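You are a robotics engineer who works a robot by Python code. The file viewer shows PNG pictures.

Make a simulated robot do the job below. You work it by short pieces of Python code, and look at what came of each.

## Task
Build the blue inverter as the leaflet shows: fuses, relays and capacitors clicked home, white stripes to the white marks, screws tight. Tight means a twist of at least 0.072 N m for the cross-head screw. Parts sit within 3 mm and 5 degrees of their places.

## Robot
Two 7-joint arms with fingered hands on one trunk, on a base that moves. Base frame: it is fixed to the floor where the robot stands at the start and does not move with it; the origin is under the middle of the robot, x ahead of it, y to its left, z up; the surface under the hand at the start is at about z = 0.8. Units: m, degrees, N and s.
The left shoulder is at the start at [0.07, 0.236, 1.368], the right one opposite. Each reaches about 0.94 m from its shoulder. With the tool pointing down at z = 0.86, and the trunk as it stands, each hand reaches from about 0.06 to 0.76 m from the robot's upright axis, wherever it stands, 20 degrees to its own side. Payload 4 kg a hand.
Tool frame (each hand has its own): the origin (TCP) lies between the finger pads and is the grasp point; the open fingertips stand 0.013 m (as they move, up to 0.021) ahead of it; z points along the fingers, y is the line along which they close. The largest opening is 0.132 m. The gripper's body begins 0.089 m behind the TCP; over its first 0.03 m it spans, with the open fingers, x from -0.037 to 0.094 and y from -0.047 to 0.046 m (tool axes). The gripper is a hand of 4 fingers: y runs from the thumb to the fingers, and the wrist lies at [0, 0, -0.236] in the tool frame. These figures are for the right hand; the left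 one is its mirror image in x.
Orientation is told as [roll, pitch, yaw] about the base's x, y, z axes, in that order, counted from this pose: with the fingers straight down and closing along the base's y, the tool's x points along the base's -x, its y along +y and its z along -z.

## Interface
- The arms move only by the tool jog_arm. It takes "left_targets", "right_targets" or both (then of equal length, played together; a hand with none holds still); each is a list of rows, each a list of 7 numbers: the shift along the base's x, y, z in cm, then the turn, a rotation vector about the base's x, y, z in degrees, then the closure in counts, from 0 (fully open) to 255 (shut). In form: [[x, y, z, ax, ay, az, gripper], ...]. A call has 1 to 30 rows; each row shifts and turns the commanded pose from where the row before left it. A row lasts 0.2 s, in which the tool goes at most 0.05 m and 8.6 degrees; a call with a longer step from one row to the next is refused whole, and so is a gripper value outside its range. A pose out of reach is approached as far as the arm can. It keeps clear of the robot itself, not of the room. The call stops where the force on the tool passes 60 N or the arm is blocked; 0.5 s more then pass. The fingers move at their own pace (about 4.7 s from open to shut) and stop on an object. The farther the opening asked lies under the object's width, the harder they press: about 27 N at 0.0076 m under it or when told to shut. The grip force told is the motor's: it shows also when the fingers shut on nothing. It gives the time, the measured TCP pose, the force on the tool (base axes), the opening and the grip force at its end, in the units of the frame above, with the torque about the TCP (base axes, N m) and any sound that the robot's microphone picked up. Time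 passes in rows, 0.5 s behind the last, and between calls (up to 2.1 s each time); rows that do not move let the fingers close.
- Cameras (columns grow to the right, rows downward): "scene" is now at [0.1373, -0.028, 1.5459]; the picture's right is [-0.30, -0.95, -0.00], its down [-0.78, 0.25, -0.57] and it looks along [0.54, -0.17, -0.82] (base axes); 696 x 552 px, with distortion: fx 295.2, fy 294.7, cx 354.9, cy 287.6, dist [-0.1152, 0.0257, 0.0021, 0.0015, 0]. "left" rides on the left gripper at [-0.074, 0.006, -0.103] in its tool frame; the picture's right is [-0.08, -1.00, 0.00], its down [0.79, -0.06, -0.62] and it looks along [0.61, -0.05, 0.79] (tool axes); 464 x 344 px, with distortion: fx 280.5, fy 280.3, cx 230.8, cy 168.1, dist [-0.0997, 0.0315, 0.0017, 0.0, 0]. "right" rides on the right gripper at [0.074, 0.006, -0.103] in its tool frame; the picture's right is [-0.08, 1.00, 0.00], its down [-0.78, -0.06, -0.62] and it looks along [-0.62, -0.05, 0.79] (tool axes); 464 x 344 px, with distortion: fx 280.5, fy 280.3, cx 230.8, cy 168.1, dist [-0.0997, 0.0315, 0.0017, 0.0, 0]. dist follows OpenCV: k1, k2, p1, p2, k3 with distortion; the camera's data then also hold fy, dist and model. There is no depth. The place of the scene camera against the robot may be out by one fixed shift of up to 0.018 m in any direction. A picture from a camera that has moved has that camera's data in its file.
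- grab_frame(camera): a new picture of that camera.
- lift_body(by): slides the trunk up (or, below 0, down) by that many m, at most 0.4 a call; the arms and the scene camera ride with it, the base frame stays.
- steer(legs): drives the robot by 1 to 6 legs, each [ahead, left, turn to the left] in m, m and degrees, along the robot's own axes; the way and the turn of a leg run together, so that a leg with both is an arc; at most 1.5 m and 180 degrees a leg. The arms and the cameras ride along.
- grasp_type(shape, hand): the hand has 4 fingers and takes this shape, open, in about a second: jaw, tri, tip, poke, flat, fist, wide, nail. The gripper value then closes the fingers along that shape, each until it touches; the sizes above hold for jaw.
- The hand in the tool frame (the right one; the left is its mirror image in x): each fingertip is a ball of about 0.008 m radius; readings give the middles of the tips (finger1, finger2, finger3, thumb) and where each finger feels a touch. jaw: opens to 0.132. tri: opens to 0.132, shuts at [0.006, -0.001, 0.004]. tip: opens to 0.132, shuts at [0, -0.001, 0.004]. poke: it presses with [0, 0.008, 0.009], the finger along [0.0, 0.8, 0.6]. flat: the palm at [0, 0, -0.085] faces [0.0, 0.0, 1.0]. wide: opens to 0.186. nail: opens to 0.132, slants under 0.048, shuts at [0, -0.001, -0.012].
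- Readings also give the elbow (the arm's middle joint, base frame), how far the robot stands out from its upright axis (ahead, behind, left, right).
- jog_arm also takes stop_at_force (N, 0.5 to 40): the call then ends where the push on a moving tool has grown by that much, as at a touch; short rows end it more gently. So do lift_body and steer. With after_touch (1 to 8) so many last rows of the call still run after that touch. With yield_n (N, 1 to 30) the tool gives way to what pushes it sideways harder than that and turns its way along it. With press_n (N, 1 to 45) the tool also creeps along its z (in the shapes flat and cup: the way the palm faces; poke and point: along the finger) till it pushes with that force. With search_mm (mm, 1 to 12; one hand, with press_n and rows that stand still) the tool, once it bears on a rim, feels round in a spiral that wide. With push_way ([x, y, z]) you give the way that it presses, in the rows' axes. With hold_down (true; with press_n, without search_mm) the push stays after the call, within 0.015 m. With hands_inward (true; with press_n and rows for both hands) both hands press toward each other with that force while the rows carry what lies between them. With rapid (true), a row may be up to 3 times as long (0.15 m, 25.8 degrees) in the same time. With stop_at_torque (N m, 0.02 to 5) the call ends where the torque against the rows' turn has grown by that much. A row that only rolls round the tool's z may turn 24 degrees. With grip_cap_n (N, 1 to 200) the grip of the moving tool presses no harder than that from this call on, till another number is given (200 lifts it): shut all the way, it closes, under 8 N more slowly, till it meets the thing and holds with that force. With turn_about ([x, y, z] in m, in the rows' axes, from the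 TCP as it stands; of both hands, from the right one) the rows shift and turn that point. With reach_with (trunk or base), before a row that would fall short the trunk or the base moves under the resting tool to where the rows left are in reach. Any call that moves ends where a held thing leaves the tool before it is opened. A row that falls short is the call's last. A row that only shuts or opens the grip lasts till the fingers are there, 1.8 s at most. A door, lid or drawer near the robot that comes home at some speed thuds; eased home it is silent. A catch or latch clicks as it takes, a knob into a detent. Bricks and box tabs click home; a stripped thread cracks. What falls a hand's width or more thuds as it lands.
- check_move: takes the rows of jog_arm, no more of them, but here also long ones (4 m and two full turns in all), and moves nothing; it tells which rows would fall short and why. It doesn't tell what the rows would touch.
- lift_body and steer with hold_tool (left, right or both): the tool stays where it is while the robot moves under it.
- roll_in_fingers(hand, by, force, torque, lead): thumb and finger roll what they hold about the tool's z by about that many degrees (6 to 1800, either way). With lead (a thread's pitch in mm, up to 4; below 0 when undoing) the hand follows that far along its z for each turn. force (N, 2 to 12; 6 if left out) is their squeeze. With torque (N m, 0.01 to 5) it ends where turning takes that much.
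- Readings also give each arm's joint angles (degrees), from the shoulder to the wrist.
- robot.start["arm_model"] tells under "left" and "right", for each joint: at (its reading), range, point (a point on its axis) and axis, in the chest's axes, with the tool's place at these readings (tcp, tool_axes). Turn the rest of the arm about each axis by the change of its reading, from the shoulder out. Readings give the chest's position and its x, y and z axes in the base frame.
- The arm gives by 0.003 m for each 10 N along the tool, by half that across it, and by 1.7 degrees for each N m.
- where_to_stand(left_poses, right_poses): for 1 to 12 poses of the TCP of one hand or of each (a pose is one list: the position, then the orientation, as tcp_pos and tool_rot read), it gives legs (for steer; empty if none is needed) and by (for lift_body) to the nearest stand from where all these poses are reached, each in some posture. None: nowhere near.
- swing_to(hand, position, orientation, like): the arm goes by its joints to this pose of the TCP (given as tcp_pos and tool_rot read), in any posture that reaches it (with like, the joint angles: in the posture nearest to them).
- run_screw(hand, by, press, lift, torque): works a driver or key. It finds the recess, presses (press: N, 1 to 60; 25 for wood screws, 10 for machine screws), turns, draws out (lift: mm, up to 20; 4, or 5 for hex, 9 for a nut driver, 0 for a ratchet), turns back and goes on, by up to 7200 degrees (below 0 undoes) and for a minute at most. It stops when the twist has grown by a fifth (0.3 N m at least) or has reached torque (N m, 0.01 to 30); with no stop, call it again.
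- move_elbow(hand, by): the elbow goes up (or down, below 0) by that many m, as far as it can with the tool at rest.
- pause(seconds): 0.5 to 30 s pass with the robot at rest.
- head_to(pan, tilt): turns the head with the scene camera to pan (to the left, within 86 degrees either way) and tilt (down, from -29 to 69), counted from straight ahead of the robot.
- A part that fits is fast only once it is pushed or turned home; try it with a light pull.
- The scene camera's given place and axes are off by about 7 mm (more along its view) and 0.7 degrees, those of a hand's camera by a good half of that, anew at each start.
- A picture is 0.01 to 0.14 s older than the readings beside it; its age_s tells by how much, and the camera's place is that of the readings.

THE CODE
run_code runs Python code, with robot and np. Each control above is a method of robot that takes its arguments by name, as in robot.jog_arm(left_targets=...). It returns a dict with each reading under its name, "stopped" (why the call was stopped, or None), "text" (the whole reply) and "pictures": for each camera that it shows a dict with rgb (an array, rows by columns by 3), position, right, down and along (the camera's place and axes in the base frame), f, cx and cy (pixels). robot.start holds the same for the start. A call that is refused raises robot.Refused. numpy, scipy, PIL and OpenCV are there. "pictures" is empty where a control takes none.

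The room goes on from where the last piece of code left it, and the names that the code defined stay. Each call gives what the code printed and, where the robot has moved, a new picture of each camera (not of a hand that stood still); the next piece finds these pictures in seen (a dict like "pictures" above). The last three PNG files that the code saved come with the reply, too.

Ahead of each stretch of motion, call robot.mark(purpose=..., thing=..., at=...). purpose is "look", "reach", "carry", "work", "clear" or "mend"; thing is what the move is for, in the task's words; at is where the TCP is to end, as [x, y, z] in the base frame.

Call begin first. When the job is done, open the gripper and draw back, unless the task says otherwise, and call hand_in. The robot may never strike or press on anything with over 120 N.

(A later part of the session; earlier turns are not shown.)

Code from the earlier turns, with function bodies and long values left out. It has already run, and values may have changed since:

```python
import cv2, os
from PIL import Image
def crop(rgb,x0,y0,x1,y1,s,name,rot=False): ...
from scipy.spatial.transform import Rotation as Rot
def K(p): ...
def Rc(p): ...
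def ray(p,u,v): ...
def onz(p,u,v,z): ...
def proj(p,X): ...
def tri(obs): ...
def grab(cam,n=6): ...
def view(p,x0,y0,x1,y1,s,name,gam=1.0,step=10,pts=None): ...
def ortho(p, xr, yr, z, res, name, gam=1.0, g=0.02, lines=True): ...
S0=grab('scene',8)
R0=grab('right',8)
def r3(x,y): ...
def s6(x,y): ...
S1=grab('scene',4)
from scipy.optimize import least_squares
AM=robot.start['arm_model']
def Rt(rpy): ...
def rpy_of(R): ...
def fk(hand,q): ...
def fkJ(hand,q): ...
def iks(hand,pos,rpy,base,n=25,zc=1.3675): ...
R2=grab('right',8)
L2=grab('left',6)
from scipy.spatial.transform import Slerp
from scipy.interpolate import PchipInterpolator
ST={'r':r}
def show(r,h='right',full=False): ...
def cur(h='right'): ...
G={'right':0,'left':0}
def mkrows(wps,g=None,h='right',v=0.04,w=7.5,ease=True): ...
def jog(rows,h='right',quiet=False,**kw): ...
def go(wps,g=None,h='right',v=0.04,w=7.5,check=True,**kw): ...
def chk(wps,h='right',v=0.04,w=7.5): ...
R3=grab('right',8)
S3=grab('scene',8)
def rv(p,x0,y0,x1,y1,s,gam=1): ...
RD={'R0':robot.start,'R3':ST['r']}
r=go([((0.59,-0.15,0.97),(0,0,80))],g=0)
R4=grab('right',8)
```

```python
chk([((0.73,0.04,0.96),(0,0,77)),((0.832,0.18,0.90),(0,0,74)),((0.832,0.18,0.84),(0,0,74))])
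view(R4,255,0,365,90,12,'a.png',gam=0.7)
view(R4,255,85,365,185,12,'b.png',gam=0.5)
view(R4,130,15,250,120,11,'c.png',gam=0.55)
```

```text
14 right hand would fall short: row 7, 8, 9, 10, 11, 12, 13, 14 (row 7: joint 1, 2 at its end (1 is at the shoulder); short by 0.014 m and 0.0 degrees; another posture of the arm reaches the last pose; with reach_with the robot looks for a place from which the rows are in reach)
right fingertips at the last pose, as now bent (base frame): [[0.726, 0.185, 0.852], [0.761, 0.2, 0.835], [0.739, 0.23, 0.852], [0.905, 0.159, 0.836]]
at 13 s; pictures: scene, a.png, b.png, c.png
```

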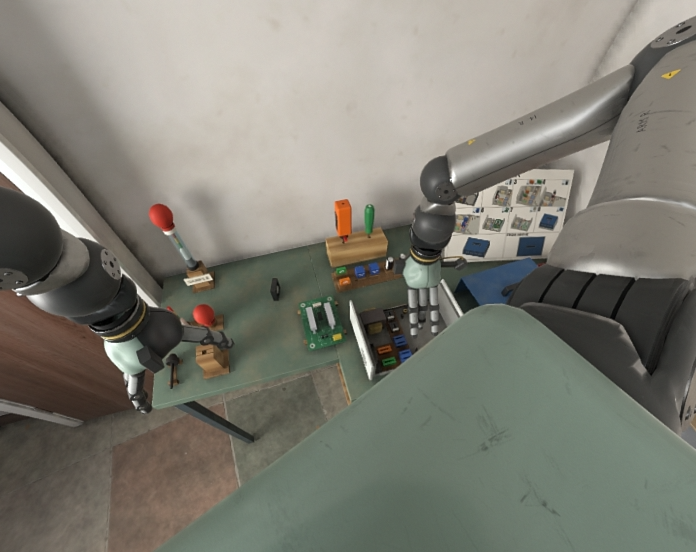

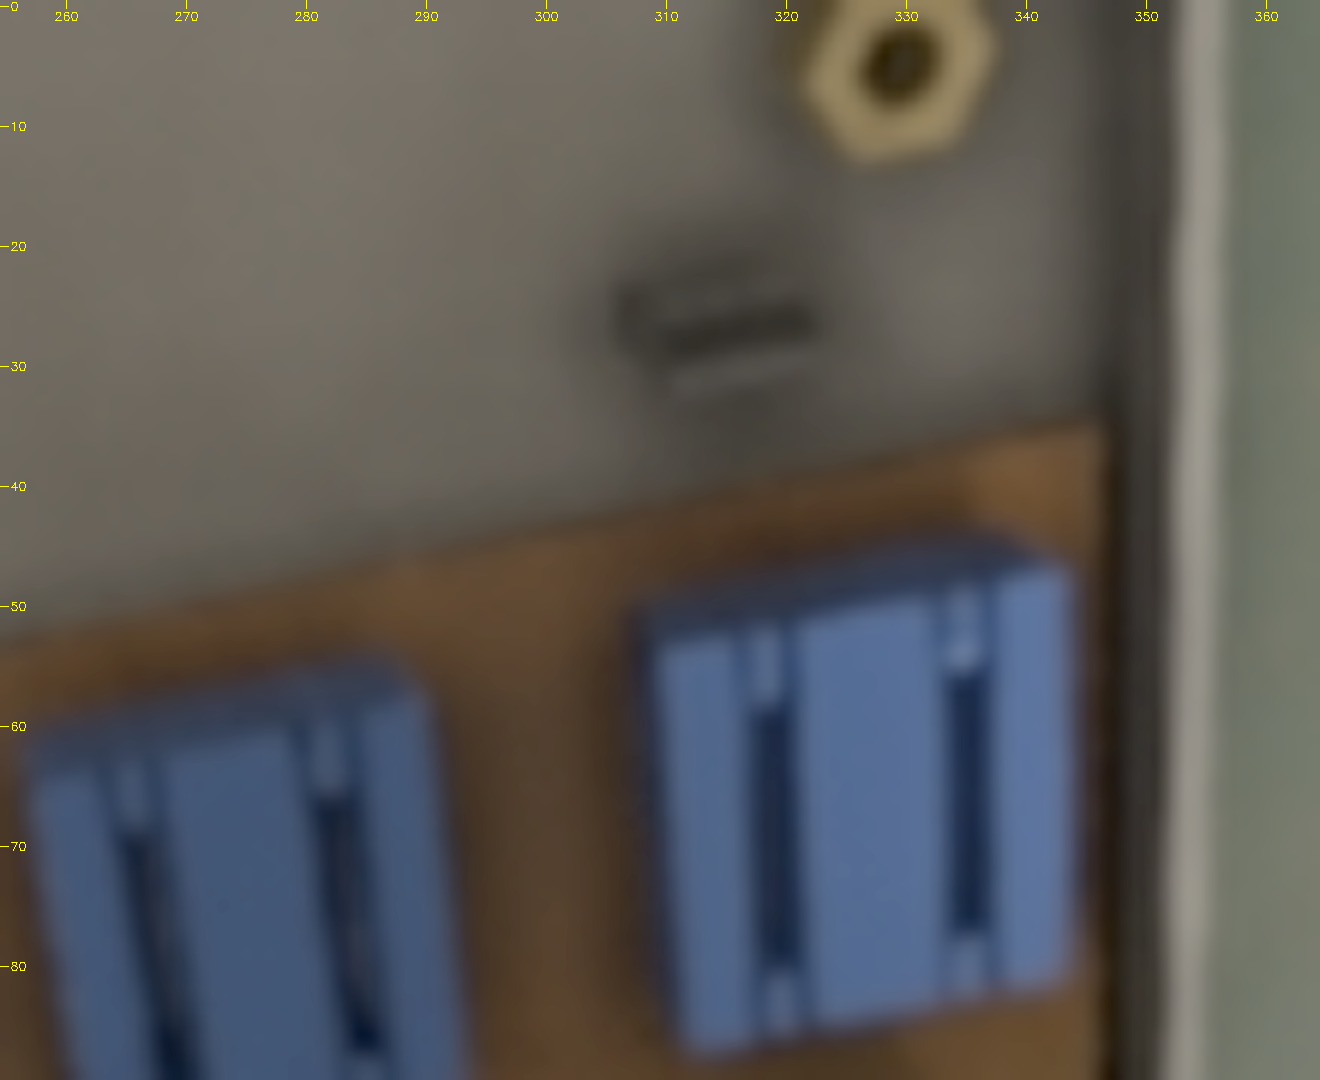

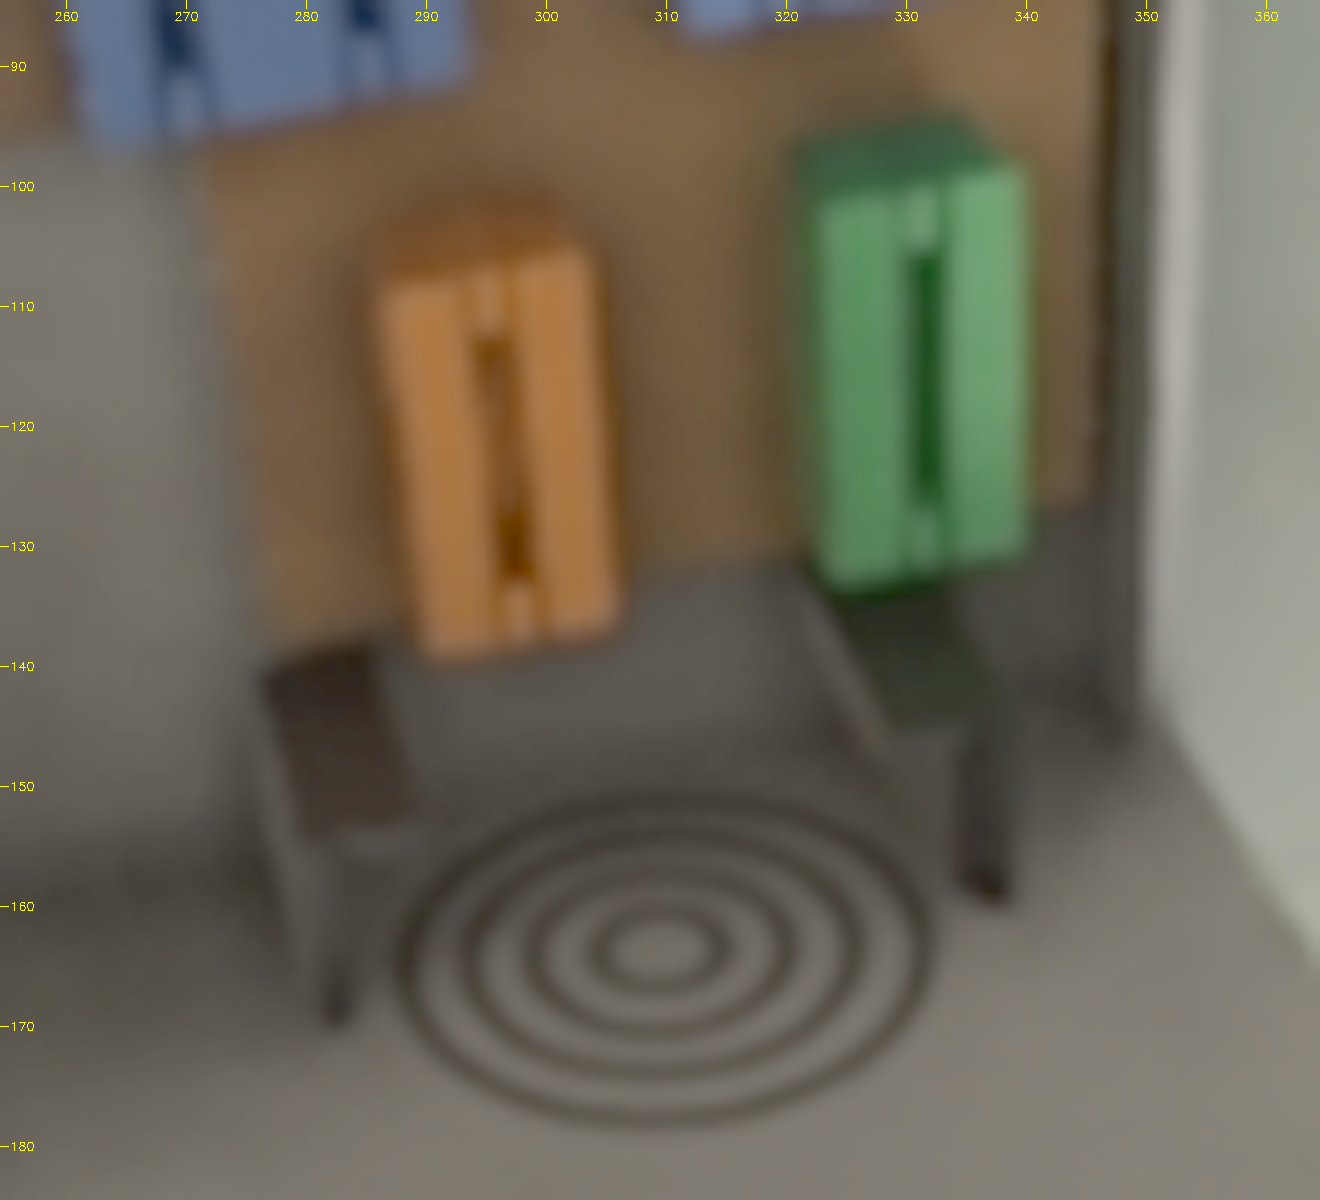

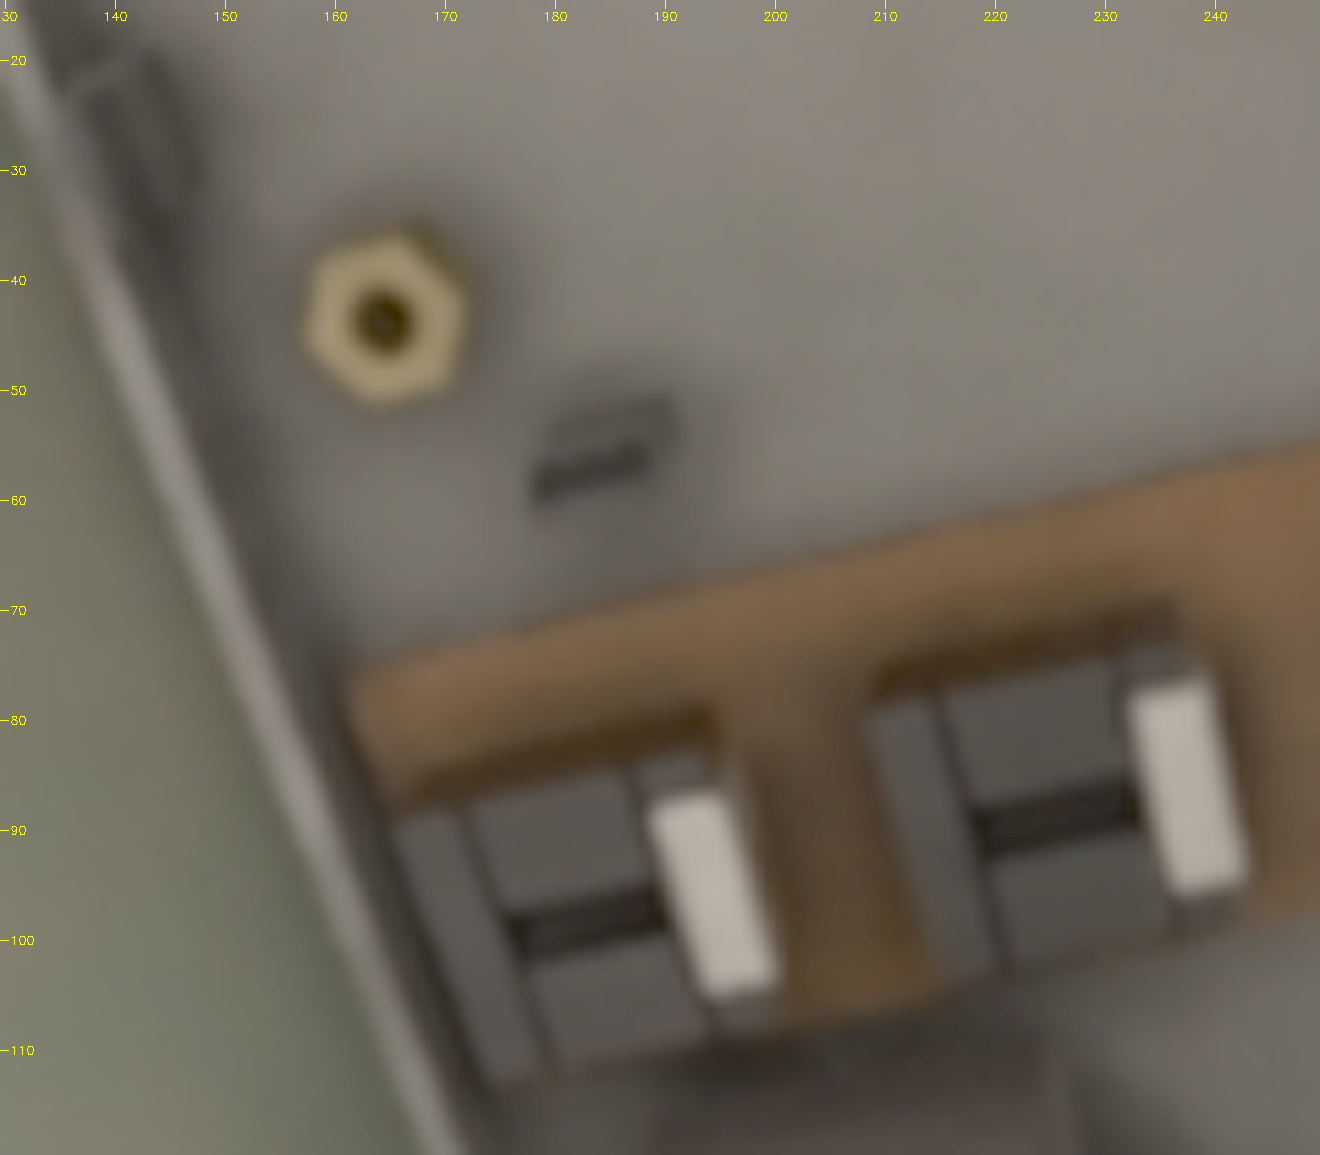

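```python
BASE=(0.1326,0.1121,20.1)
def chest():
    r=ST['r'];return np.array(r['chest position']),np.array(r['chest axes']).T
def ikn(pos,rpy,q0,h='right',cen=0,dz=0):
    c,Rb=chest();c=c+[0,0,dz];p=Rb.T@(np.array(pos)-c);Rg=Rb.T@(Rt(rpy) if np.ndim(rpy)==1 else rpy);rg=np.array(AM[h]['range']);mid=rg.mean(1);hw=(rg[:,1]-rg[:,0])/2;q=np.array(q0,float)
    for it in range(80):
        x,R,pts,J=fkJ(h,q);e=np.r_[p-x,0.3*cv2.Rodrigues(Rg@R.T)[0].ravel()]
        Ji=J.T@np.linalg.inv(J@J.T+1e-4*np.eye(6));dq=np.degrees(Ji@e)
        if it<70 and cen: dq+=(np.eye(7)-Ji@J)@(-cen*((q-mid)/hw)**9)
        dq*=min(1,10/max(1e-9,np.abs(dq).max()));q=np.clip(q+dq,rg[:,0],rg[:,1])
    return q.round(1),round(float(np.linalg.norm(e)),4),(Rb@pts[3]+c).round(3)
for z in (0.95,0.84):
    for zc in (1.3675,1.32):
        print(z,zc,*iks('right',(0.832,0.175,z),(0,0,74),BASE,n=30,zc=zc),sep='\n   ')
q0=np.array(ST['r']['right_joint angles'])
for tgt in [(0.832,0.175,0.95),(0.76,0.09,0.98)]:
    q1,e,el=ikn(tgt,(0,0,74),[85,20,-115,40,-70,10,-20],cen=8);print(q1,e,el)
    c,Rb=chest()
    for t in np.linspace(0,1,9):
        x,R,pts=fk('right',q0+(q1-q0)*t);print('  ',(Rb@x+c).round(3),rpy_of(Rb@R).round(0),(Rb@pts[3]+c).round(2))
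```

```text
0.95
   1.3675
   (14, array([  88.,   11., -116.,   44.,  -70.,   17.,  -17.]), array([0.62, 0.  , 1.34]))
   (11, array([  48.,   -4.,   13.,   50.,  -59., -104.,  -91.]), array([0.54, 0.03, 1.16]))
   (11, array([  42.,   -4.,    2.,   62.,  -17., -104., -125.]), array([0.51, 0.03, 1.13]))
   (3, array([ 57.,  -9., -12.,  34.,  81., -95., 149.]), array([0.54, 0.08, 1.21]))
   (2, array([ 89., -21., 119.,  45.,  68.,  20.,  98.]), array([0.56, 0.12, 1.35]))
0.95
   1.32
   (13, array([  94.,   12., -119.,   50.,  -71.,   21.,  -14.]), array([ 0.62, -0.01,  1.33]))
   (4, array([  43.,   -5.,    1.,   67.,  -12., -111., -130.]), array([0.52, 0.03, 1.09]))
   (1, array([ 96., -22., 124.,  51.,  68.,  24.,  94.]), array([0.56, 0.13, 1.34]))
0.84
   1.3675
   (26, array([ 52.,   4., -13.,  28., -50., -74., -89.]), array([0.56, 0.  , 1.18]))
   (15, array([ 74.,  -8., 131.,  19.,  57.,  33.,  99.]), array([0.58, 0.05, 1.26]))
   (13, array([  75.,   -2., -134.,   20.,  -56.,   33.,  -16.]), array([0.58, 0.06, 1.26]))
   (10, array([ 60., -13.,  24.,  14.,  58., -58., 161.]), array([0.55, 0.08, 1.22]))
0.84
   1.32
   (22, array([ 52.,   3.,  -5.,  35., -62., -83., -81.]), array([0.56, 0.  , 1.13]))
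   (17, array([  80.,    5., -115.,   29.,  -67.,   17.,  -24.]), array([0.6 , 0.03, 1.25]))
   (10, array([ 66.,   5., -41.,  17., -74., -49., -60.]), array([0.59, 0.02, 1.2 ]))
   (9, array([ 77., -14., 107.,  25.,  70.,  12., 111.]), array([0.58, 0.08, 1.24]))
   (9, array([ 58., -14.,  15.,  25.,  70., -68., 151.]), array([0.54, 0.09, 1.17]))
[  87.7    9.1 -116.    40.3  -70.4   18.2  -19.1] 0.0 [0.612 0.007 1.34 ]
   [ 0.585 -0.149  0.972] [ 0. -0. 80.] [ 0.49 -0.35  1.46]
   [ 0.608 -0.199  0.942] [ 3. -4. 62.] [ 0.44 -0.39  1.41]
   [ 0.605 -0.198  0.887] [11. -7. 49.] [ 0.42 -0.4   1.33]
   [ 0.599 -0.142  0.829] [21. -8. 42.] [ 0.43 -0.38  1.26]
   [ 0.6   -0.055  0.79 ] [29. -8. 43.] [ 0.47 -0.33  1.2 ]
   [0.614 0.034 0.777] [32. -7. 49.] [ 0.52 -0.25  1.18]
   [0.653 0.102 0.792] [28. -6. 59.] [ 0.58 -0.16  1.2 ]
   [0.727 0.146 0.842] [17. -3. 68.] [ 0.61 -0.07  1.26]
   [0.832 0.176 0.95 ] [-0. -0. 74.] [0.61 0.01 1.34]
[  96.5   33.3 -115.3   83.6  -69.     7.8   -3.4] 0.0 [ 0.621 -0.138  1.389]
   [ 0.585 -0.149  0.972] [ 0. -0. 80.] [ 0.49 -0.35  1.46]
   [ 0.598 -0.182  0.96 ] [ 1. -4. 65.] [ 0.44 -0.39  1.42]
   [ 0.599 -0.172  0.932] [ 7. -8. 55.] [ 0.42 -0.4   1.37]
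   [ 0.601 -0.124  0.902] [ 14. -11.  49.] [ 0.43 -0.39  1.31]
   [ 0.607 -0.054  0.883] [ 21. -13.  49.] [ 0.46 -0.36  1.27]
   [0.619 0.017 0.88 ] [ 23. -13.  54.] [ 0.51 -0.32  1.25]
   [0.642 0.069 0.893] [ 21. -11.  62.] [ 0.56 -0.26  1.27]
   [0.687 0.094 0.921] [13. -7. 70.] [ 0.6  -0.2   1.31]
   [0.76 0.09 0.98] [ 0.  0. 74.] [ 0.62 -0.14  1.39]
at 13 s; pictures: none, as the robot has not moved
```

```python
tips=np.array([[0.023,0.101,-0.011],[0,0.074,0.004],[-0.023,0.101,-0.011],[0,-0.076,0.004]])
for tgt,yaw,seed in [((0.70,0.02,1.05),76,[95,45,-115,100,-70,0,0]),((0.72,0.05,1.08),76,[95,45,-115,100,-70,0,0]),((0.67,-0.03,1.02),77,[90,50,-110,105,-70,0,0]),((0.64,-0.08,1.0),78,[80,55,-105,115,-70,0,0]),((0.64,-0.08,1.03),78,[80,55,-105,115,-70,0,0])]:
    q1,e,el=ikn(tgt,(0,0,yaw),seed,cen=6);print(tgt,q1,e,el)
    out=[]
    for t in np.linspace(0,1,11):
        x,R,pts=fk('right',q0+(q1-q0)*t);X=Rb@x+c;T=X+tips@(Rb@R).T;out.append([*X,T[:,2].min()-0.008])
    print(np.array(out).round(3).T)
```

```text
(0.7, 0.02, 1.05) [ 110.9   47.8 -120.3  107.5  -72.1    9.     1.4] 0.0 [ 0.586 -0.228  1.444]
[[ 0.585  0.591  0.59   0.588  0.589  0.592  0.598  0.608  0.626  0.657
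   0.699]
 [-0.149 -0.172 -0.17  -0.144 -0.103 -0.054 -0.008  0.027  0.045  0.043
   0.02 ]
 [ 0.972  0.974  0.966  0.954  0.946  0.944  0.951  0.963  0.982  1.008
   1.049]
 [ 0.96   0.961  0.949  0.932  0.917  0.911  0.915  0.929  0.951  0.985
   1.037]]
(0.72, 0.05, 1.08) [ 114.5   41.6 -121.4  101.9  -72.    14.7    1.7] 0.0 [ 0.593 -0.195  1.468]
[[ 0.585  0.592  0.593  0.593  0.596  0.6    0.607  0.618  0.638  0.673
   0.72 ]
 [-0.149 -0.17  -0.164 -0.133 -0.084 -0.029  0.022  0.059  0.078  0.074
   0.05 ]
 [ 0.972  0.973  0.964  0.952  0.945  0.947  0.957  0.974  0.997  1.03
   1.081]
 [ 0.96   0.96   0.946  0.927  0.913  0.91   0.918  0.936  0.964  1.005
   1.068]]
(0.67, -0.03, 1.02) [ 107.1   57.9 -119.1  114.6  -73.1    2.3   -2.1] 0.0 [ 0.564 -0.279  1.415]
[[ 0.585  0.589  0.587  0.583  0.582  0.584  0.588  0.597  0.612  0.636
   0.67 ]
 [-0.149 -0.175 -0.179 -0.163 -0.133 -0.095 -0.057 -0.027 -0.011 -0.011
  -0.03 ]
 [ 0.972  0.976  0.97   0.96   0.951  0.947  0.948  0.956  0.969  0.989
   1.02 ]
 [ 0.96   0.964  0.956  0.942  0.928  0.92   0.919  0.927  0.943  0.969
   1.008]]
(0.64, -0.08, 1.0) [ 103.2   68.4 -117.   120.4  -74.9   -3.1   -7.5] 0.0 [ 0.528 -0.327  1.389]
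[[ 0.585  0.589  0.586  0.581  0.577  0.577  0.579  0.586  0.598  0.615
   0.639]
 [-0.149 -0.178 -0.189 -0.184 -0.165 -0.139 -0.11  -0.086 -0.07  -0.068
  -0.08 ]
 [ 0.972  0.978  0.976  0.969  0.96   0.954  0.952  0.955  0.964  0.978
   1.   ]
 [ 0.96   0.965  0.964  0.954  0.942  0.933  0.929  0.932  0.942  0.96
   0.988]]
(0.64, -0.08, 1.03) [ 111.2   68.3 -120.7  122.2  -76.7    0.8   -6.1] 0.0 [ 0.524 -0.329  1.409]
[[ 0.585  0.588  0.585  0.58   0.577  0.577  0.58   0.587  0.598  0.616
   0.64 ]
 [-0.149 -0.177 -0.186 -0.178 -0.156 -0.127 -0.098 -0.074 -0.062 -0.063
  -0.08 ]
 [ 0.972  0.98   0.98   0.975  0.969  0.965  0.967  0.974  0.986  1.004
   1.03 ]
 [ 0.96   0.967  0.968  0.959  0.95   0.943  0.943  0.95   0.964  0.986
   1.018]]
at 13 s; pictures: none, as the robot has not moved
```

```python
r=show(robot.swing_to(hand='right',position=[0.64,-0.08,1.03],orientation=[0,0,78],like=[float(a) for a in q1]))
wp=[((0.75,0.07,0.98),(0,0,76)),((0.829,0.172,0.895),(0,0,74.5))]
chk(wp+[((0.829,0.172,0.84),None)])
r=go(wp,g=105)
R5=grab('right',8);S5=grab('scene',6);RD['R5']=r
view(R5,0,0,464,344,3,'a.png',gam=0.6,step=20)
print(r['right_fingertips'])
```

```text
time: 19.1 | tcp_pos: [0.64, -0.0806, 1.0306] | tool_rot: [0.3, -0.2, 77.9] | force: [0.3, 1.5, -0.1] | ft_torque: [-0.02, -0.01, -0.02] | opening: 0.1322 | grip_force: 0.0 | joint angles: [111.7, 68.9, -120.5, 123.0, -77.2, 1.1, -5.7] | elbow: [0.5206, -0.3324, 1.4081] | chest position: [0.1355, 0.1104, 1.3658] | STOP: None
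12 every row is in reach
right fingertips at the last pose, as now bent (base frame): [[0.724, 0.178, 0.851], [0.758, 0.192, 0.834], [0.736, 0.222, 0.851], [0.902, 0.152, 0.836]]
time: 21.6 | tcp_pos: [0.8306, 0.1742, 0.8938] | tool_rot: [-0.3, 0.5, 74.6] | force: [-0.1, -0.3, -0.3] | ft_torque: [-0.02, 0.0, -0.01] | opening: 0.0773 | grip_force: 0.1 | joint angles: [84.0, 6.7, -123.3, 38.2, -62.8, 21.3, -15.9] | elbow: [0.604, 0.0195, 1.3146] | right joints allow a turn about the tool's z of: [220.0, -170.0] | chest position: [0.1365, 0.1114, 1.3679] | STOP: None
[[0.022, 0.0979, -0.0082], [-0.0002, 0.0459, 0.0049], [-0.0232, 0.1025, -0.0126], [-0.0004, -0.049, 0.0033]]
at 22 s; pictures: scene, right, a.png
```

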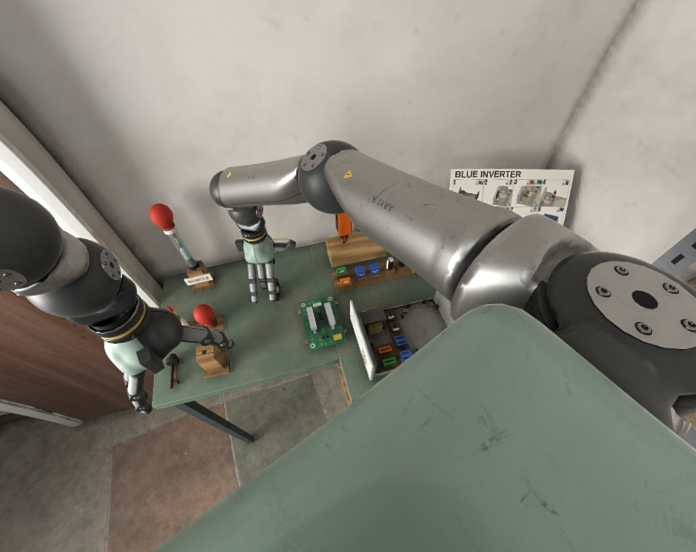

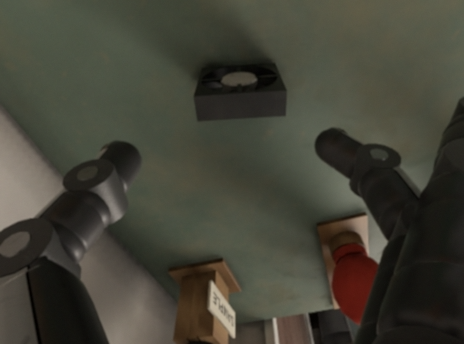

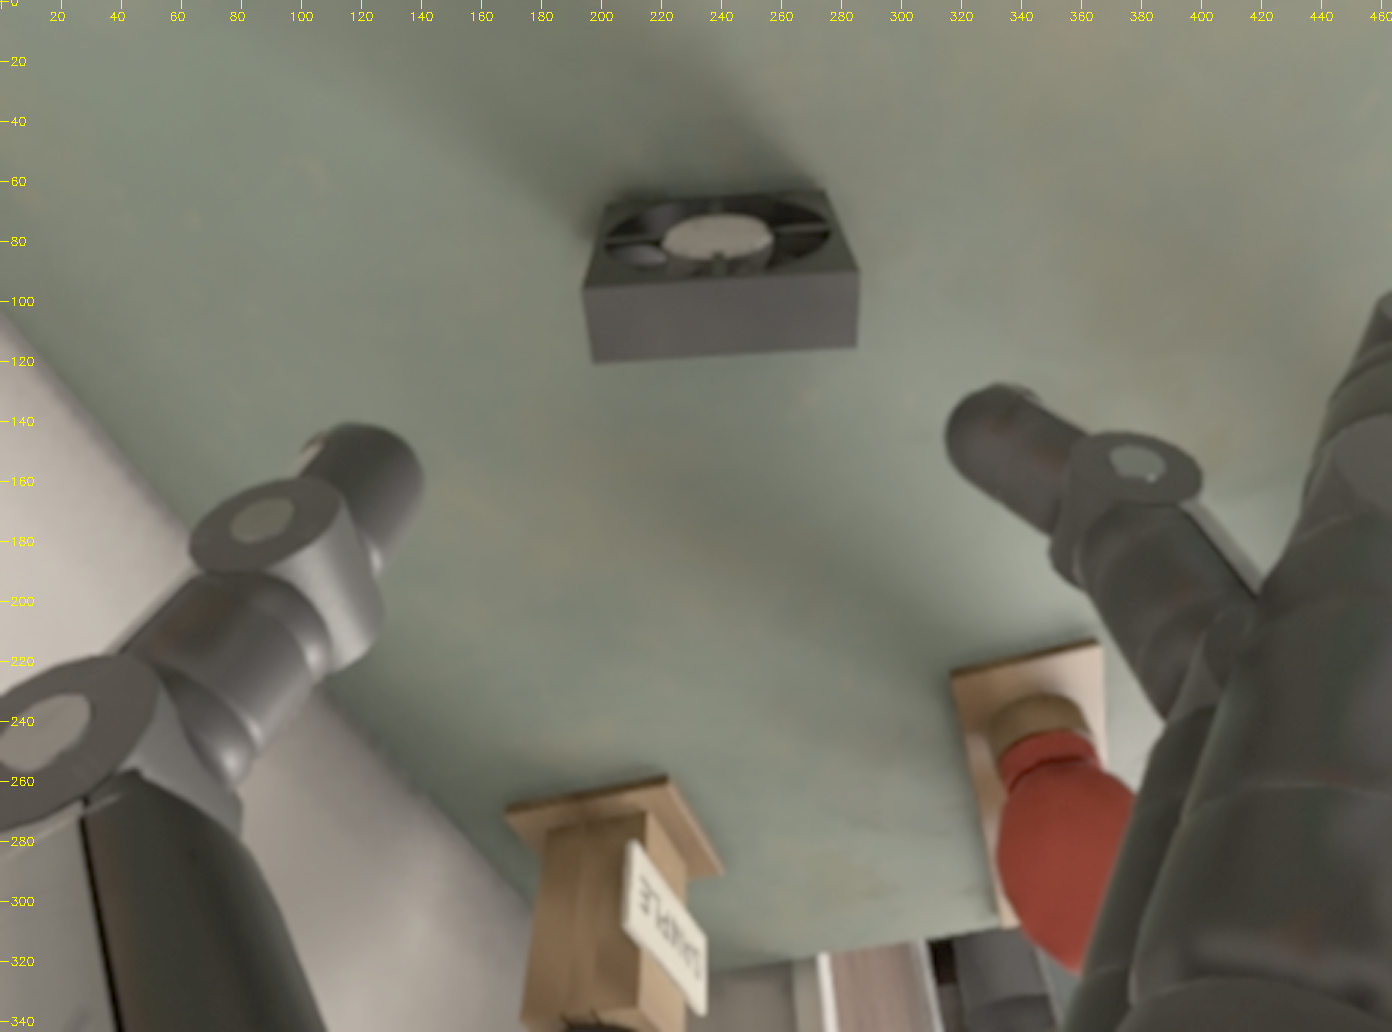

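```python
PIC={'R0':R0,'R2':R2,'R3':R3,'R4':R4,'R5':R5}
def tpose(r): return np.array(r['right_tcp_pos']),Rt(r['right_tool_rot'])
for k in ('R0','R3','R4','R5'):
    p,R=tpose(RD[k]);print(k,R.T@(PIC[k]['position']-p),(Rc(PIC[k])@R).ravel())
g=robot.grab_frame(camera='right');print(g.keys(),g['text'])
def tipw(r): p,R=tpose(r);return p+np.array(r['right_fingertips'])@R.T
print(proj(R5,tipw(RD['R5'])[[1,3]]),proj(R4,tipw(RD['R4'])[[1,3]]))
def multi(specs,name):
    ims=[]
    for sp in specs:
        p,x0,y0,x1,y1,s,gam=sp[:7];view(p,x0,y0,x1,y1,s,'/tmp/t.bmp',gam=gam,step=10 if s<12 else 5,pts=sp[7] if len(sp)>7 else None);ims.append(np.array(Image.open('/tmp/t.bmp')))
    W=1450;rows=[[]];w=0
    for im in ims:
        if w+im.shape[1]>W and rows[-1]: rows.append([]);w=0
        rows[-1].append(im);w+=im.shape[1]+4
    H=sum(max(i.shape[0] for i in rw)+4 for rw in rows);out=np.zeros((H,max(sum(i.shape[1]+4 for i in rw) for rw in rows),3),np.uint8);y=0
    for rw in rows:
        x=0
        for im in rw: out[y:y+im.shape[0],x:x+im.shape[1]]=im;x+=im.shape[1]+4
        y+=max(i.shape[0] for i in rw)+4
    Image.fromarray(out).save(name)
multi([(R5,185,55,295,130,12,0.6)],'a.png')
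multi([(R5,90,130,150,190,8,0.6,tipw(RD['R5'])),(R5,305,115,365,175,8,0.6,tipw(RD['R5'])),(R4,118,262,168,310,9,0.6),(R4,35,135,95,195,8,0.6,tipw(RD['R4'])),(R4,365,115,425,175,8,0.6,tipw(RD['R4']))],'b.png')
```

```text
R0 [ 0.0742  0.0043 -0.1038] [-0.0781  0.9969 -0.002  -0.784  -0.0627 -0.6176 -0.6159 -0.0467  0.7865]
R3 [ 0.0729  0.005  -0.1027] [-0.0791  0.9969  0.0003 -0.7846 -0.062  -0.6169 -0.6149 -0.049   0.7871]
R4 [ 0.0739  0.0048 -0.1042] [-0.0775  0.997  -0.0018 -0.7852 -0.0621 -0.6161 -0.6144 -0.0463  0.7877]
R5 [ 0.0752  0.0048 -0.1032] [-0.0771  0.9971  0.0004 -0.7838 -0.0605 -0.6181 -0.6162 -0.0479  0.7861]
dict_keys(['stopped', 'text', 'taken', 'pictures']) taken
[[330.8949 146.3962]
 [131.1633 161.2889]] [[390.4516 140.476 ]
 [ 78.061  161.6794]]
at 22 s; pictures: a.png, b.png
```

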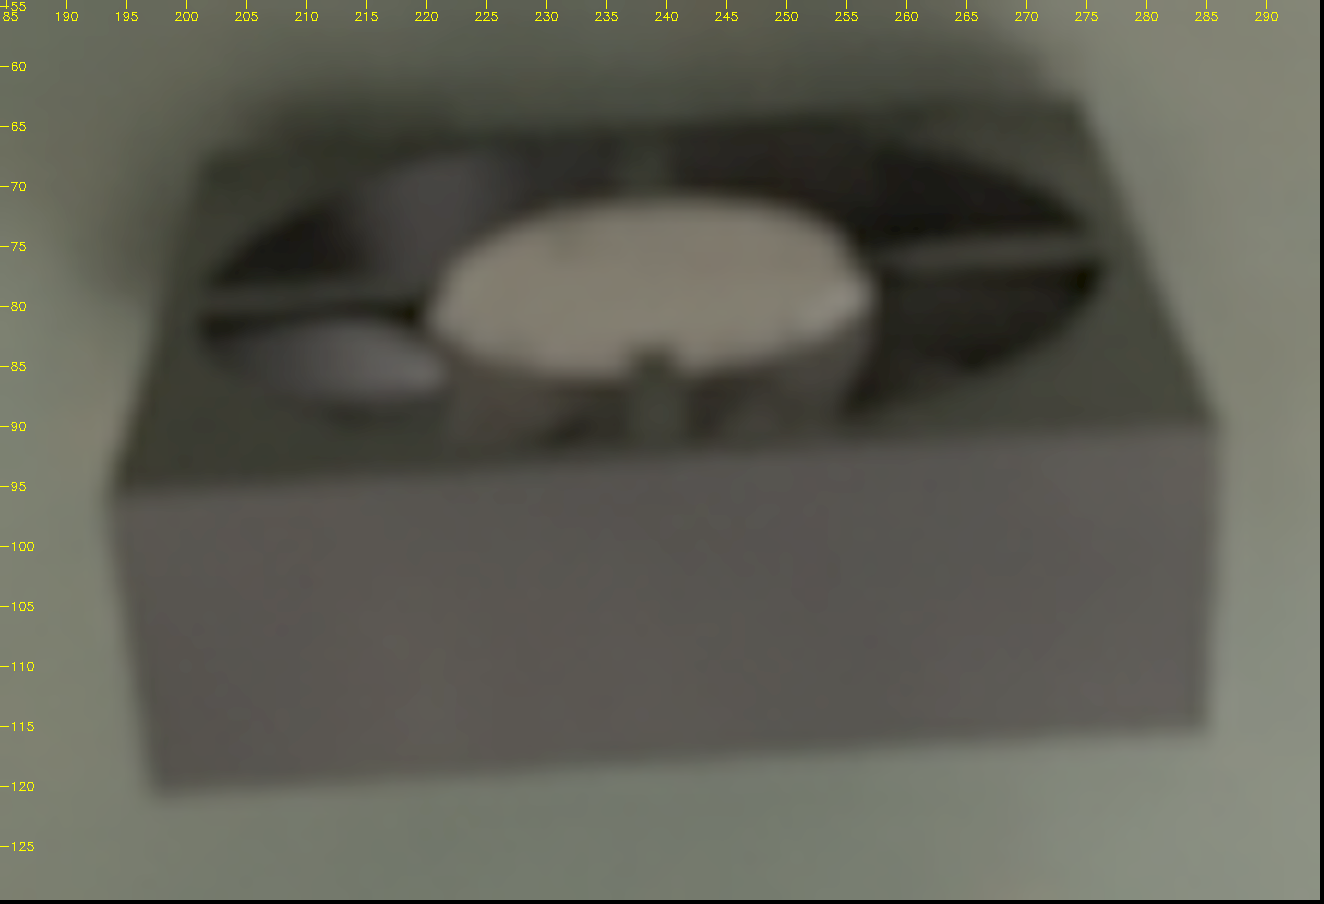

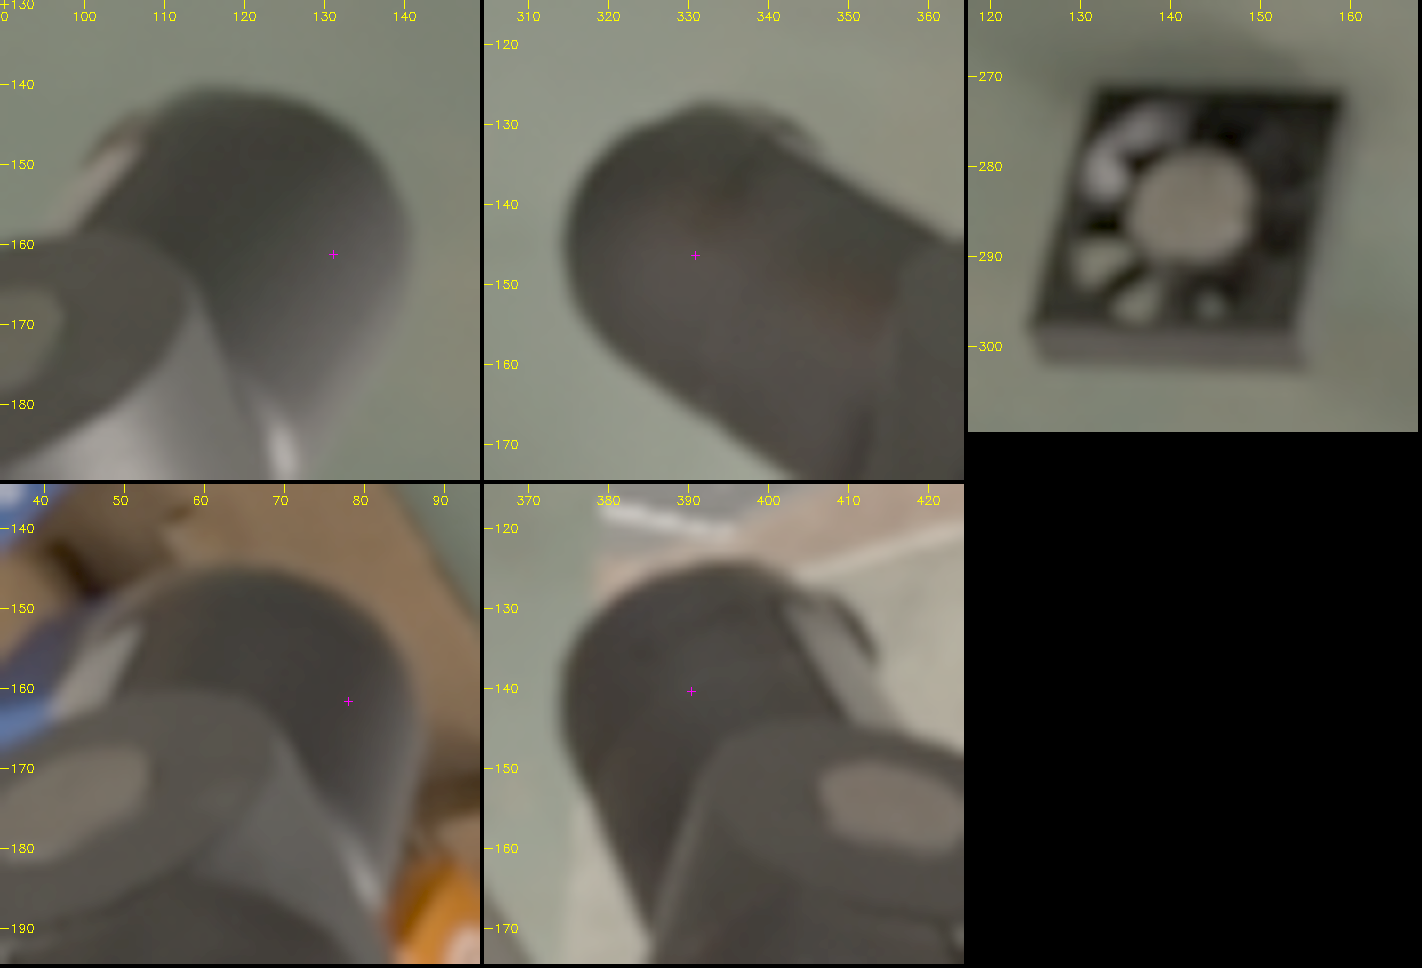

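```python
PIC.update(S0=S0,S1=S1,S3=S3,L2=L2)
def blob(p,u,v,rad=2.0,dark=True):
    g=p['rgb'].astype(np.float32).mean(2);s=8;x0=max(0,int(u)-10);y0=max(0,int(v)-10)
    a=cv2.resize(g[y0:y0+21,x0:x0+21],None,fx=s,fy=s,interpolation=cv2.INTER_CUBIC)
    d=cv2.GaussianBlur(a,(0,0),rad*s*0.55)-cv2.GaussianBlur(a,(0,0),rad*s*0.8)
    if dark: d=-d
    yy,xx=np.mgrid[:a.shape[0],:a.shape[1]];U=x0+(xx+.5)/s-.5;V=y0+(yy+.5)/s-.5
    d[np.hypot(U-u,V-v)>2.2]=-1e9;i=np.unravel_index(d.argmax(),d.shape);return round(float(U[i]),2),round(float(V[i]),2)
OBS=[]
def ob(n,k,u,v,sig=0.4,rad=None,dark=True):
    if rad: u,v=blob(PIC[k],u,v,rad,dark)
    OBS[:]=[o for o in OBS if not(o[0]==n and o[1]==k)];OBS.append((n,k,u,v,sig))
for n,k,u,v,rad in [('stFL','R4',164.4,43.8,3),('stNL','R4',329.4,4.8,3),('stFL','R0',*r3(301,577),1.5),('stNL','R0',*r3(237,802),1.6),('stFL','S0',350,280,1.0),('stNL','S0',362.6,317.8,1.0),('stFR','S0',375.3,274,1.0),
  ('bFR','R2',297.3,108,2),('bFL','R2',341.2,121.3,2),('bNL','R2',387.8,41,2),('bFR','R4',145,214.5,2),('bFL','R4',167.7,250,1.6),('bNL','R4',256.3,236.4,1.6),('bFR','S3',328.5,298.4,1),('bFL','S3',302.1,304.7,1),('bNL','S3',311.4,345.3,1),('bFR','S0',281,269.8,1),('bNL','S0',260,311.3,1),('bNL','L2',411,6.7,2.5)]: ob(n,k,u,v,0.3,rad)
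for n,k,u,v in [('sc1','R2',104,83.2),('sc2','R2',73.8,75.5),('sc3','R2',88.8,102.8),('sc1','R0',*r3(493,397)),('sc2','R0',*r3(559,395)),('sc3','R0',*r3(529,357)),
  ('f1','R5',201.3,67),('f2','R5',274.5,62.3),('f3','R5',193.3,95.6),('f4','R5',286.2,89.7),('f5','R5',197.2,121),('f6','R5',285,115.4),
  ('f1','R4',131.5,271),('f2','R4',159.3,271.8),('f3','R4',124,297.7),('f4','R4',153.7,298.5),('f5','R4',125.6,302),('f6','R4',155,302.8),
  ('f1','R2',341,167.4),('f2','R2',360,149.6),('f3','R2',349.6,183.4),('f5','R2',355,187)]: ob(n,k,u,v,0.5)
TIPOBS=[((0,0.0459,0.0047),331.5,145.5),((0,-0.0485,0.0037),120,160.5),((0,0.074,0.0046),392,141),((0,-0.076,0.004),65.5,164)]
CN=np.array([0.074,0.0055,-0.1033]);RN=Rot.from_matrix(np.array([[-0.078,0.997,0],[-0.7844,-0.0615,-0.617],[-0.6153,-0.0481,0.7869]])).as_matrix()
def corr(p,m,e=None):
    R=Rot.from_matrix(Rc(p)).as_matrix();pos=np.array(p['position'])+R.T@m[:3];R2_=cv2.Rodrigues(np.array(m[3:6]))[0]@R
    if e is not None: pos=pos+e[:3];R2_=R2_@cv2.Rodrigues(np.array(e[3:6]))[0].T
    q=dict(p);q.update(position=pos,right=R2_[0],down=R2_[1],along=R2_[2]);return q
CAL={}
def ba(verbose=True,tipsig=1.5):
    ks=sorted({o[1] for o in OBS});cnt={}
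    for o in OBS: cnt[o[0]]=cnt.get(o[0],0)+1
    ns=sorted(n for n in cnt if cnt[n]>1);O=[o for o in OBS if o[0] in ns]
    X0=[tri([(PIC[k],u,v) for m,k,u,v,s in O if m==n])[0] for n in ns]
    x0=np.r_[np.zeros(18+6*len(ks)),np.ravel(X0)];off=18+6*len(ks);mi={'R':0,'S':6,'L':12}
    byk={k:[o for o in O if o[1]==k] for k in ks}
    tp=dict(R4);tp.update(position=CN,right=RN[0],down=RN[1],along=RN[2])
    def f(x,rep=False):
        res=[];X=x[off:].reshape(-1,3)
        for i,k in enumerate(ks):
            e=x[18+6*i:24+6*i];res.append(e/np.r_[[0.0015 if k[1:] in('0','1') else 0.0004]*3,[0.001]*3])
            if not byk[k]: continue
            p=corr(PIC[k],x[mi[k[0]]:mi[k[0]]+6],e);d=proj(p,X[[ns.index(o[0]) for o in byk[k]]])-np.array([o[2:4] for o in byk[k]])
            res.append((d/np.array([o[4] for o in byk[k]])[:,None]).ravel())
            if rep: CAL[k]=p
            if rep and verbose: print(k,(e[:3]*1000).round(1),np.degrees(e[3:]).round(2),'rms',d.std().round(2),[(o[0],a.round(1)) for o,a in zip(byk[k],d) if np.abs(a).max()>0.9])
        d=proj(corr(tp,x[:6]),[t[0] for t in TIPOBS])-np.array([t[1:] for t in TIPOBS]);res.append(d.ravel()/tipsig)
        if rep and verbose: print('tips',d.round(1).ravel())
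        res+= [x[:6]/np.r_[.004,.004,.006,[.007]*3],x[6:12]/np.r_[[.012]*3,[.012]*3],x[12:18]/np.r_[[.004]*3,[.007]*3]]
        return np.concatenate(res)
    s=least_squares(f,x0,x_scale=0.001,loss='soft_l1',f_scale=2.0);f(s.x,True)
    C=np.linalg.inv(s.jac.T@s.jac);sd=np.sqrt(np.diag(C))
    CAL['m']={'R':s.x[:6],'S':s.x[6:12],'L':s.x[12:18]};CAL['X']=dict(zip(ns,s.x[off:].reshape(-1,3)));CAL['sd']=dict(zip(ns,sd[off:].reshape(-1,3)*1000));CAL['tool']=corr(tp,s.x[:6])
    print('mount R',(s.x[:3]*1000).round(1),np.degrees(s.x[3:6]).round(2),'sd',(sd[:3]*1000).round(1),np.degrees(sd[3:6]).round(2),' S',(s.x[6:9]*1000).round(1),np.degrees(s.x[9:12]).round(2))
ba(tipsig=100);ba()
for n in CAL['X']: print(n,CAL['X'][n],CAL['sd'][n].round(1))
```

```text
L2 [ 0. -0.  0.] [-0.01 -0.    0.  ] rms 0.01 []
R0 [0.9 0.  0. ] [-0.   -0.   -0.01] rms 0.15 []
R2 [-0.1  0.  -0. ] [ 0.    0.02 -0.01] rms 0.14 []
R4 [-0.1 -0.   0. ] [ 0.01 -0.01  0.03] rms 0.13 []
R5 [ 0.1  0.  -0. ] [ 0. -0. -0.] rms 0.07 []
S0 [0.5 0.2 1.2] [-0.   -0.04 -0.  ] rms 0.54 [('stFL', array([-0., -1.]))]
S3 [-0.1 -0.  -0.1] [0.   0.03 0.  ] rms 0.24 []
tips [-3.9 -0.4  2.  -0.6 -3.4  0.6  2.4 -0.6]
mount R [ 2.4 -0.4  3.9] [-0.13 -0.03 -0.07] sd [1.6 2.9 3.6] [0.18 0.15 0.15]  S [ 2.  19.  -9.8] [-1.12 -0.21  0.14]
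L2 [ 0. -0.  0.] [-0. -0.  0.] rms 0.01 []
R0 [0.7 0.4 0.2] [ 0.   -0.   -0.01] rms 0.16 []
R2 [-0.2  0.1 -0.1] [ 0.01  0.03 -0.  ] rms 0.14 []
R4 [ 0.  -0.1  0.1] [ 0.01 -0.02  0.01] rms 0.14 []
R5 [ 0.1  0.  -0.1] [ 0. -0. -0.] rms 0.08 []
S0 [0.6 0.2 1.2] [-0.   -0.04 -0.  ] rms 0.55 [('stFL', array([-0.1, -1. ]))]
S3 [-0.1 -0.  -0.1] [0.   0.03 0.  ] rms 0.23 []
tips [-1.2 -0.2  0.8  0.   0.3  0.7  0.1  0.2]
mount R [ 1.8 -0.5  6.4] [-0.25 -0.13 -0.12] sd [0.5 0.5 0.7] [0.14 0.1  0.11]  S [ 0.9 19.6 -7.5] [-1.08 -0.23  0.16]
bFL [0.7511 0.1019 0.8144] [0.9 1.3 1.9]
bFR [0.7498 0.0219 0.8134] [0.9 1.  1.7]
bNL [0.6159 0.105  0.8141] [0.6 1.2 1.7]
f1 [0.8444 0.1563 0.804 ] [0.8 0.9 2. ]
f2 [0.7974 0.1696 0.8044] [0.6 0.9 1.8]
f3 [0.8444 0.1566 0.852 ] [0.8 1.  2. ]
f4 [0.7974 0.1696 0.8524] [0.6 1.  1.8]
f5 [0.8487 0.1711 0.852 ] [0.9 1.2 2.1]
f6 [0.8015 0.184  0.8524] [0.6 1.2 1.9]
sc1 [ 0.786  -0.2778  0.8179] [1.6 1.1 2.5]
sc2 [ 0.7854 -0.3239  0.8165] [1.7 1.2 2.5]
sc3 [ 0.8248 -0.3011  0.8187] [1.9 1.2 2.6]
stFL [ 0.6373 -0.1744  0.8235] [0.9 0.7 2.5]
stNL [ 0.5014 -0.1703  0.8256] [0.7 0.7 1.8]
at 22 s; pictures: none, as the robot has not moved
```

```python
def cpose(p):
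    R=Rot.from_matrix(Rc(p)).as_matrix().T@RN;return np.array(p['position'])-R@CN,R
def cur(h='right'):
    if h=='left': return np.array(ST['r'][h+'_tcp_pos']),Rt(ST['r'][h+'_tool_rot'])
    return cpose(robot.grab_frame(camera='right')['pictures']['right'])
def snap(k,n=6):
    cam={'R':'right','S':'scene','L':'left'}[k[0]];PIC[k]=grab(cam,n);CAL[k]=corr(PIC[k],CAL['m'][k[0]]);RD[k]=ST['r']
    if cam=='right': p,R=cpose(PIC[k]);print(k,'pose',p,rpy_of(R).round(2))
    return CAL[k]
def grip(g,n=2,h='right',**kw): return jog([[0,0,0,0,0,0,g]]*n,h,**kw)
print(cur()[0],rpy_of(cur()[1]))
robot.mark(purpose="reach",thing="fan",at=[0.823,0.1703,0.8465])
r=go([((0.823,0.1703,0.8465),(0,0,74.5))],g=125,v=0.02)
R6=snap('R6')
view(R6,100,60,380,220,5,'a.png',gam=0.6,pts=[CAL['X']['f%d'%i] for i in range(1,7)]+[cur()[0]+[0,0,-0.004]])
```

```text
[0.831  0.173  0.8938] [-0.3279  0.4328 74.6496]
time: 23.5 | tcp_pos: [0.8218, 0.1709, 0.8465] | tool_rot: [-0.1, -0.3, 74.6] | force: [-0.1, 0.2, 0.7] | ft_torque: [0.03, -0.01, 0.03] | opening: 0.0668 | grip_force: 0.0 | joint angles: [79.0, 6.2, -123.8, 35.4, -58.6, 20.3, -16.1] | elbow: [0.5985, 0.0189, 1.2807] | right joints allow a turn about the tool's z of: [210.0, -170.0] | chest position: [0.1367, 0.1117, 1.3678] | STOP: None
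R6 pose [0.8222 0.171  0.8467] [-0.12 -0.32 74.58]
at 24 s; pictures: scene, right, a.png
```

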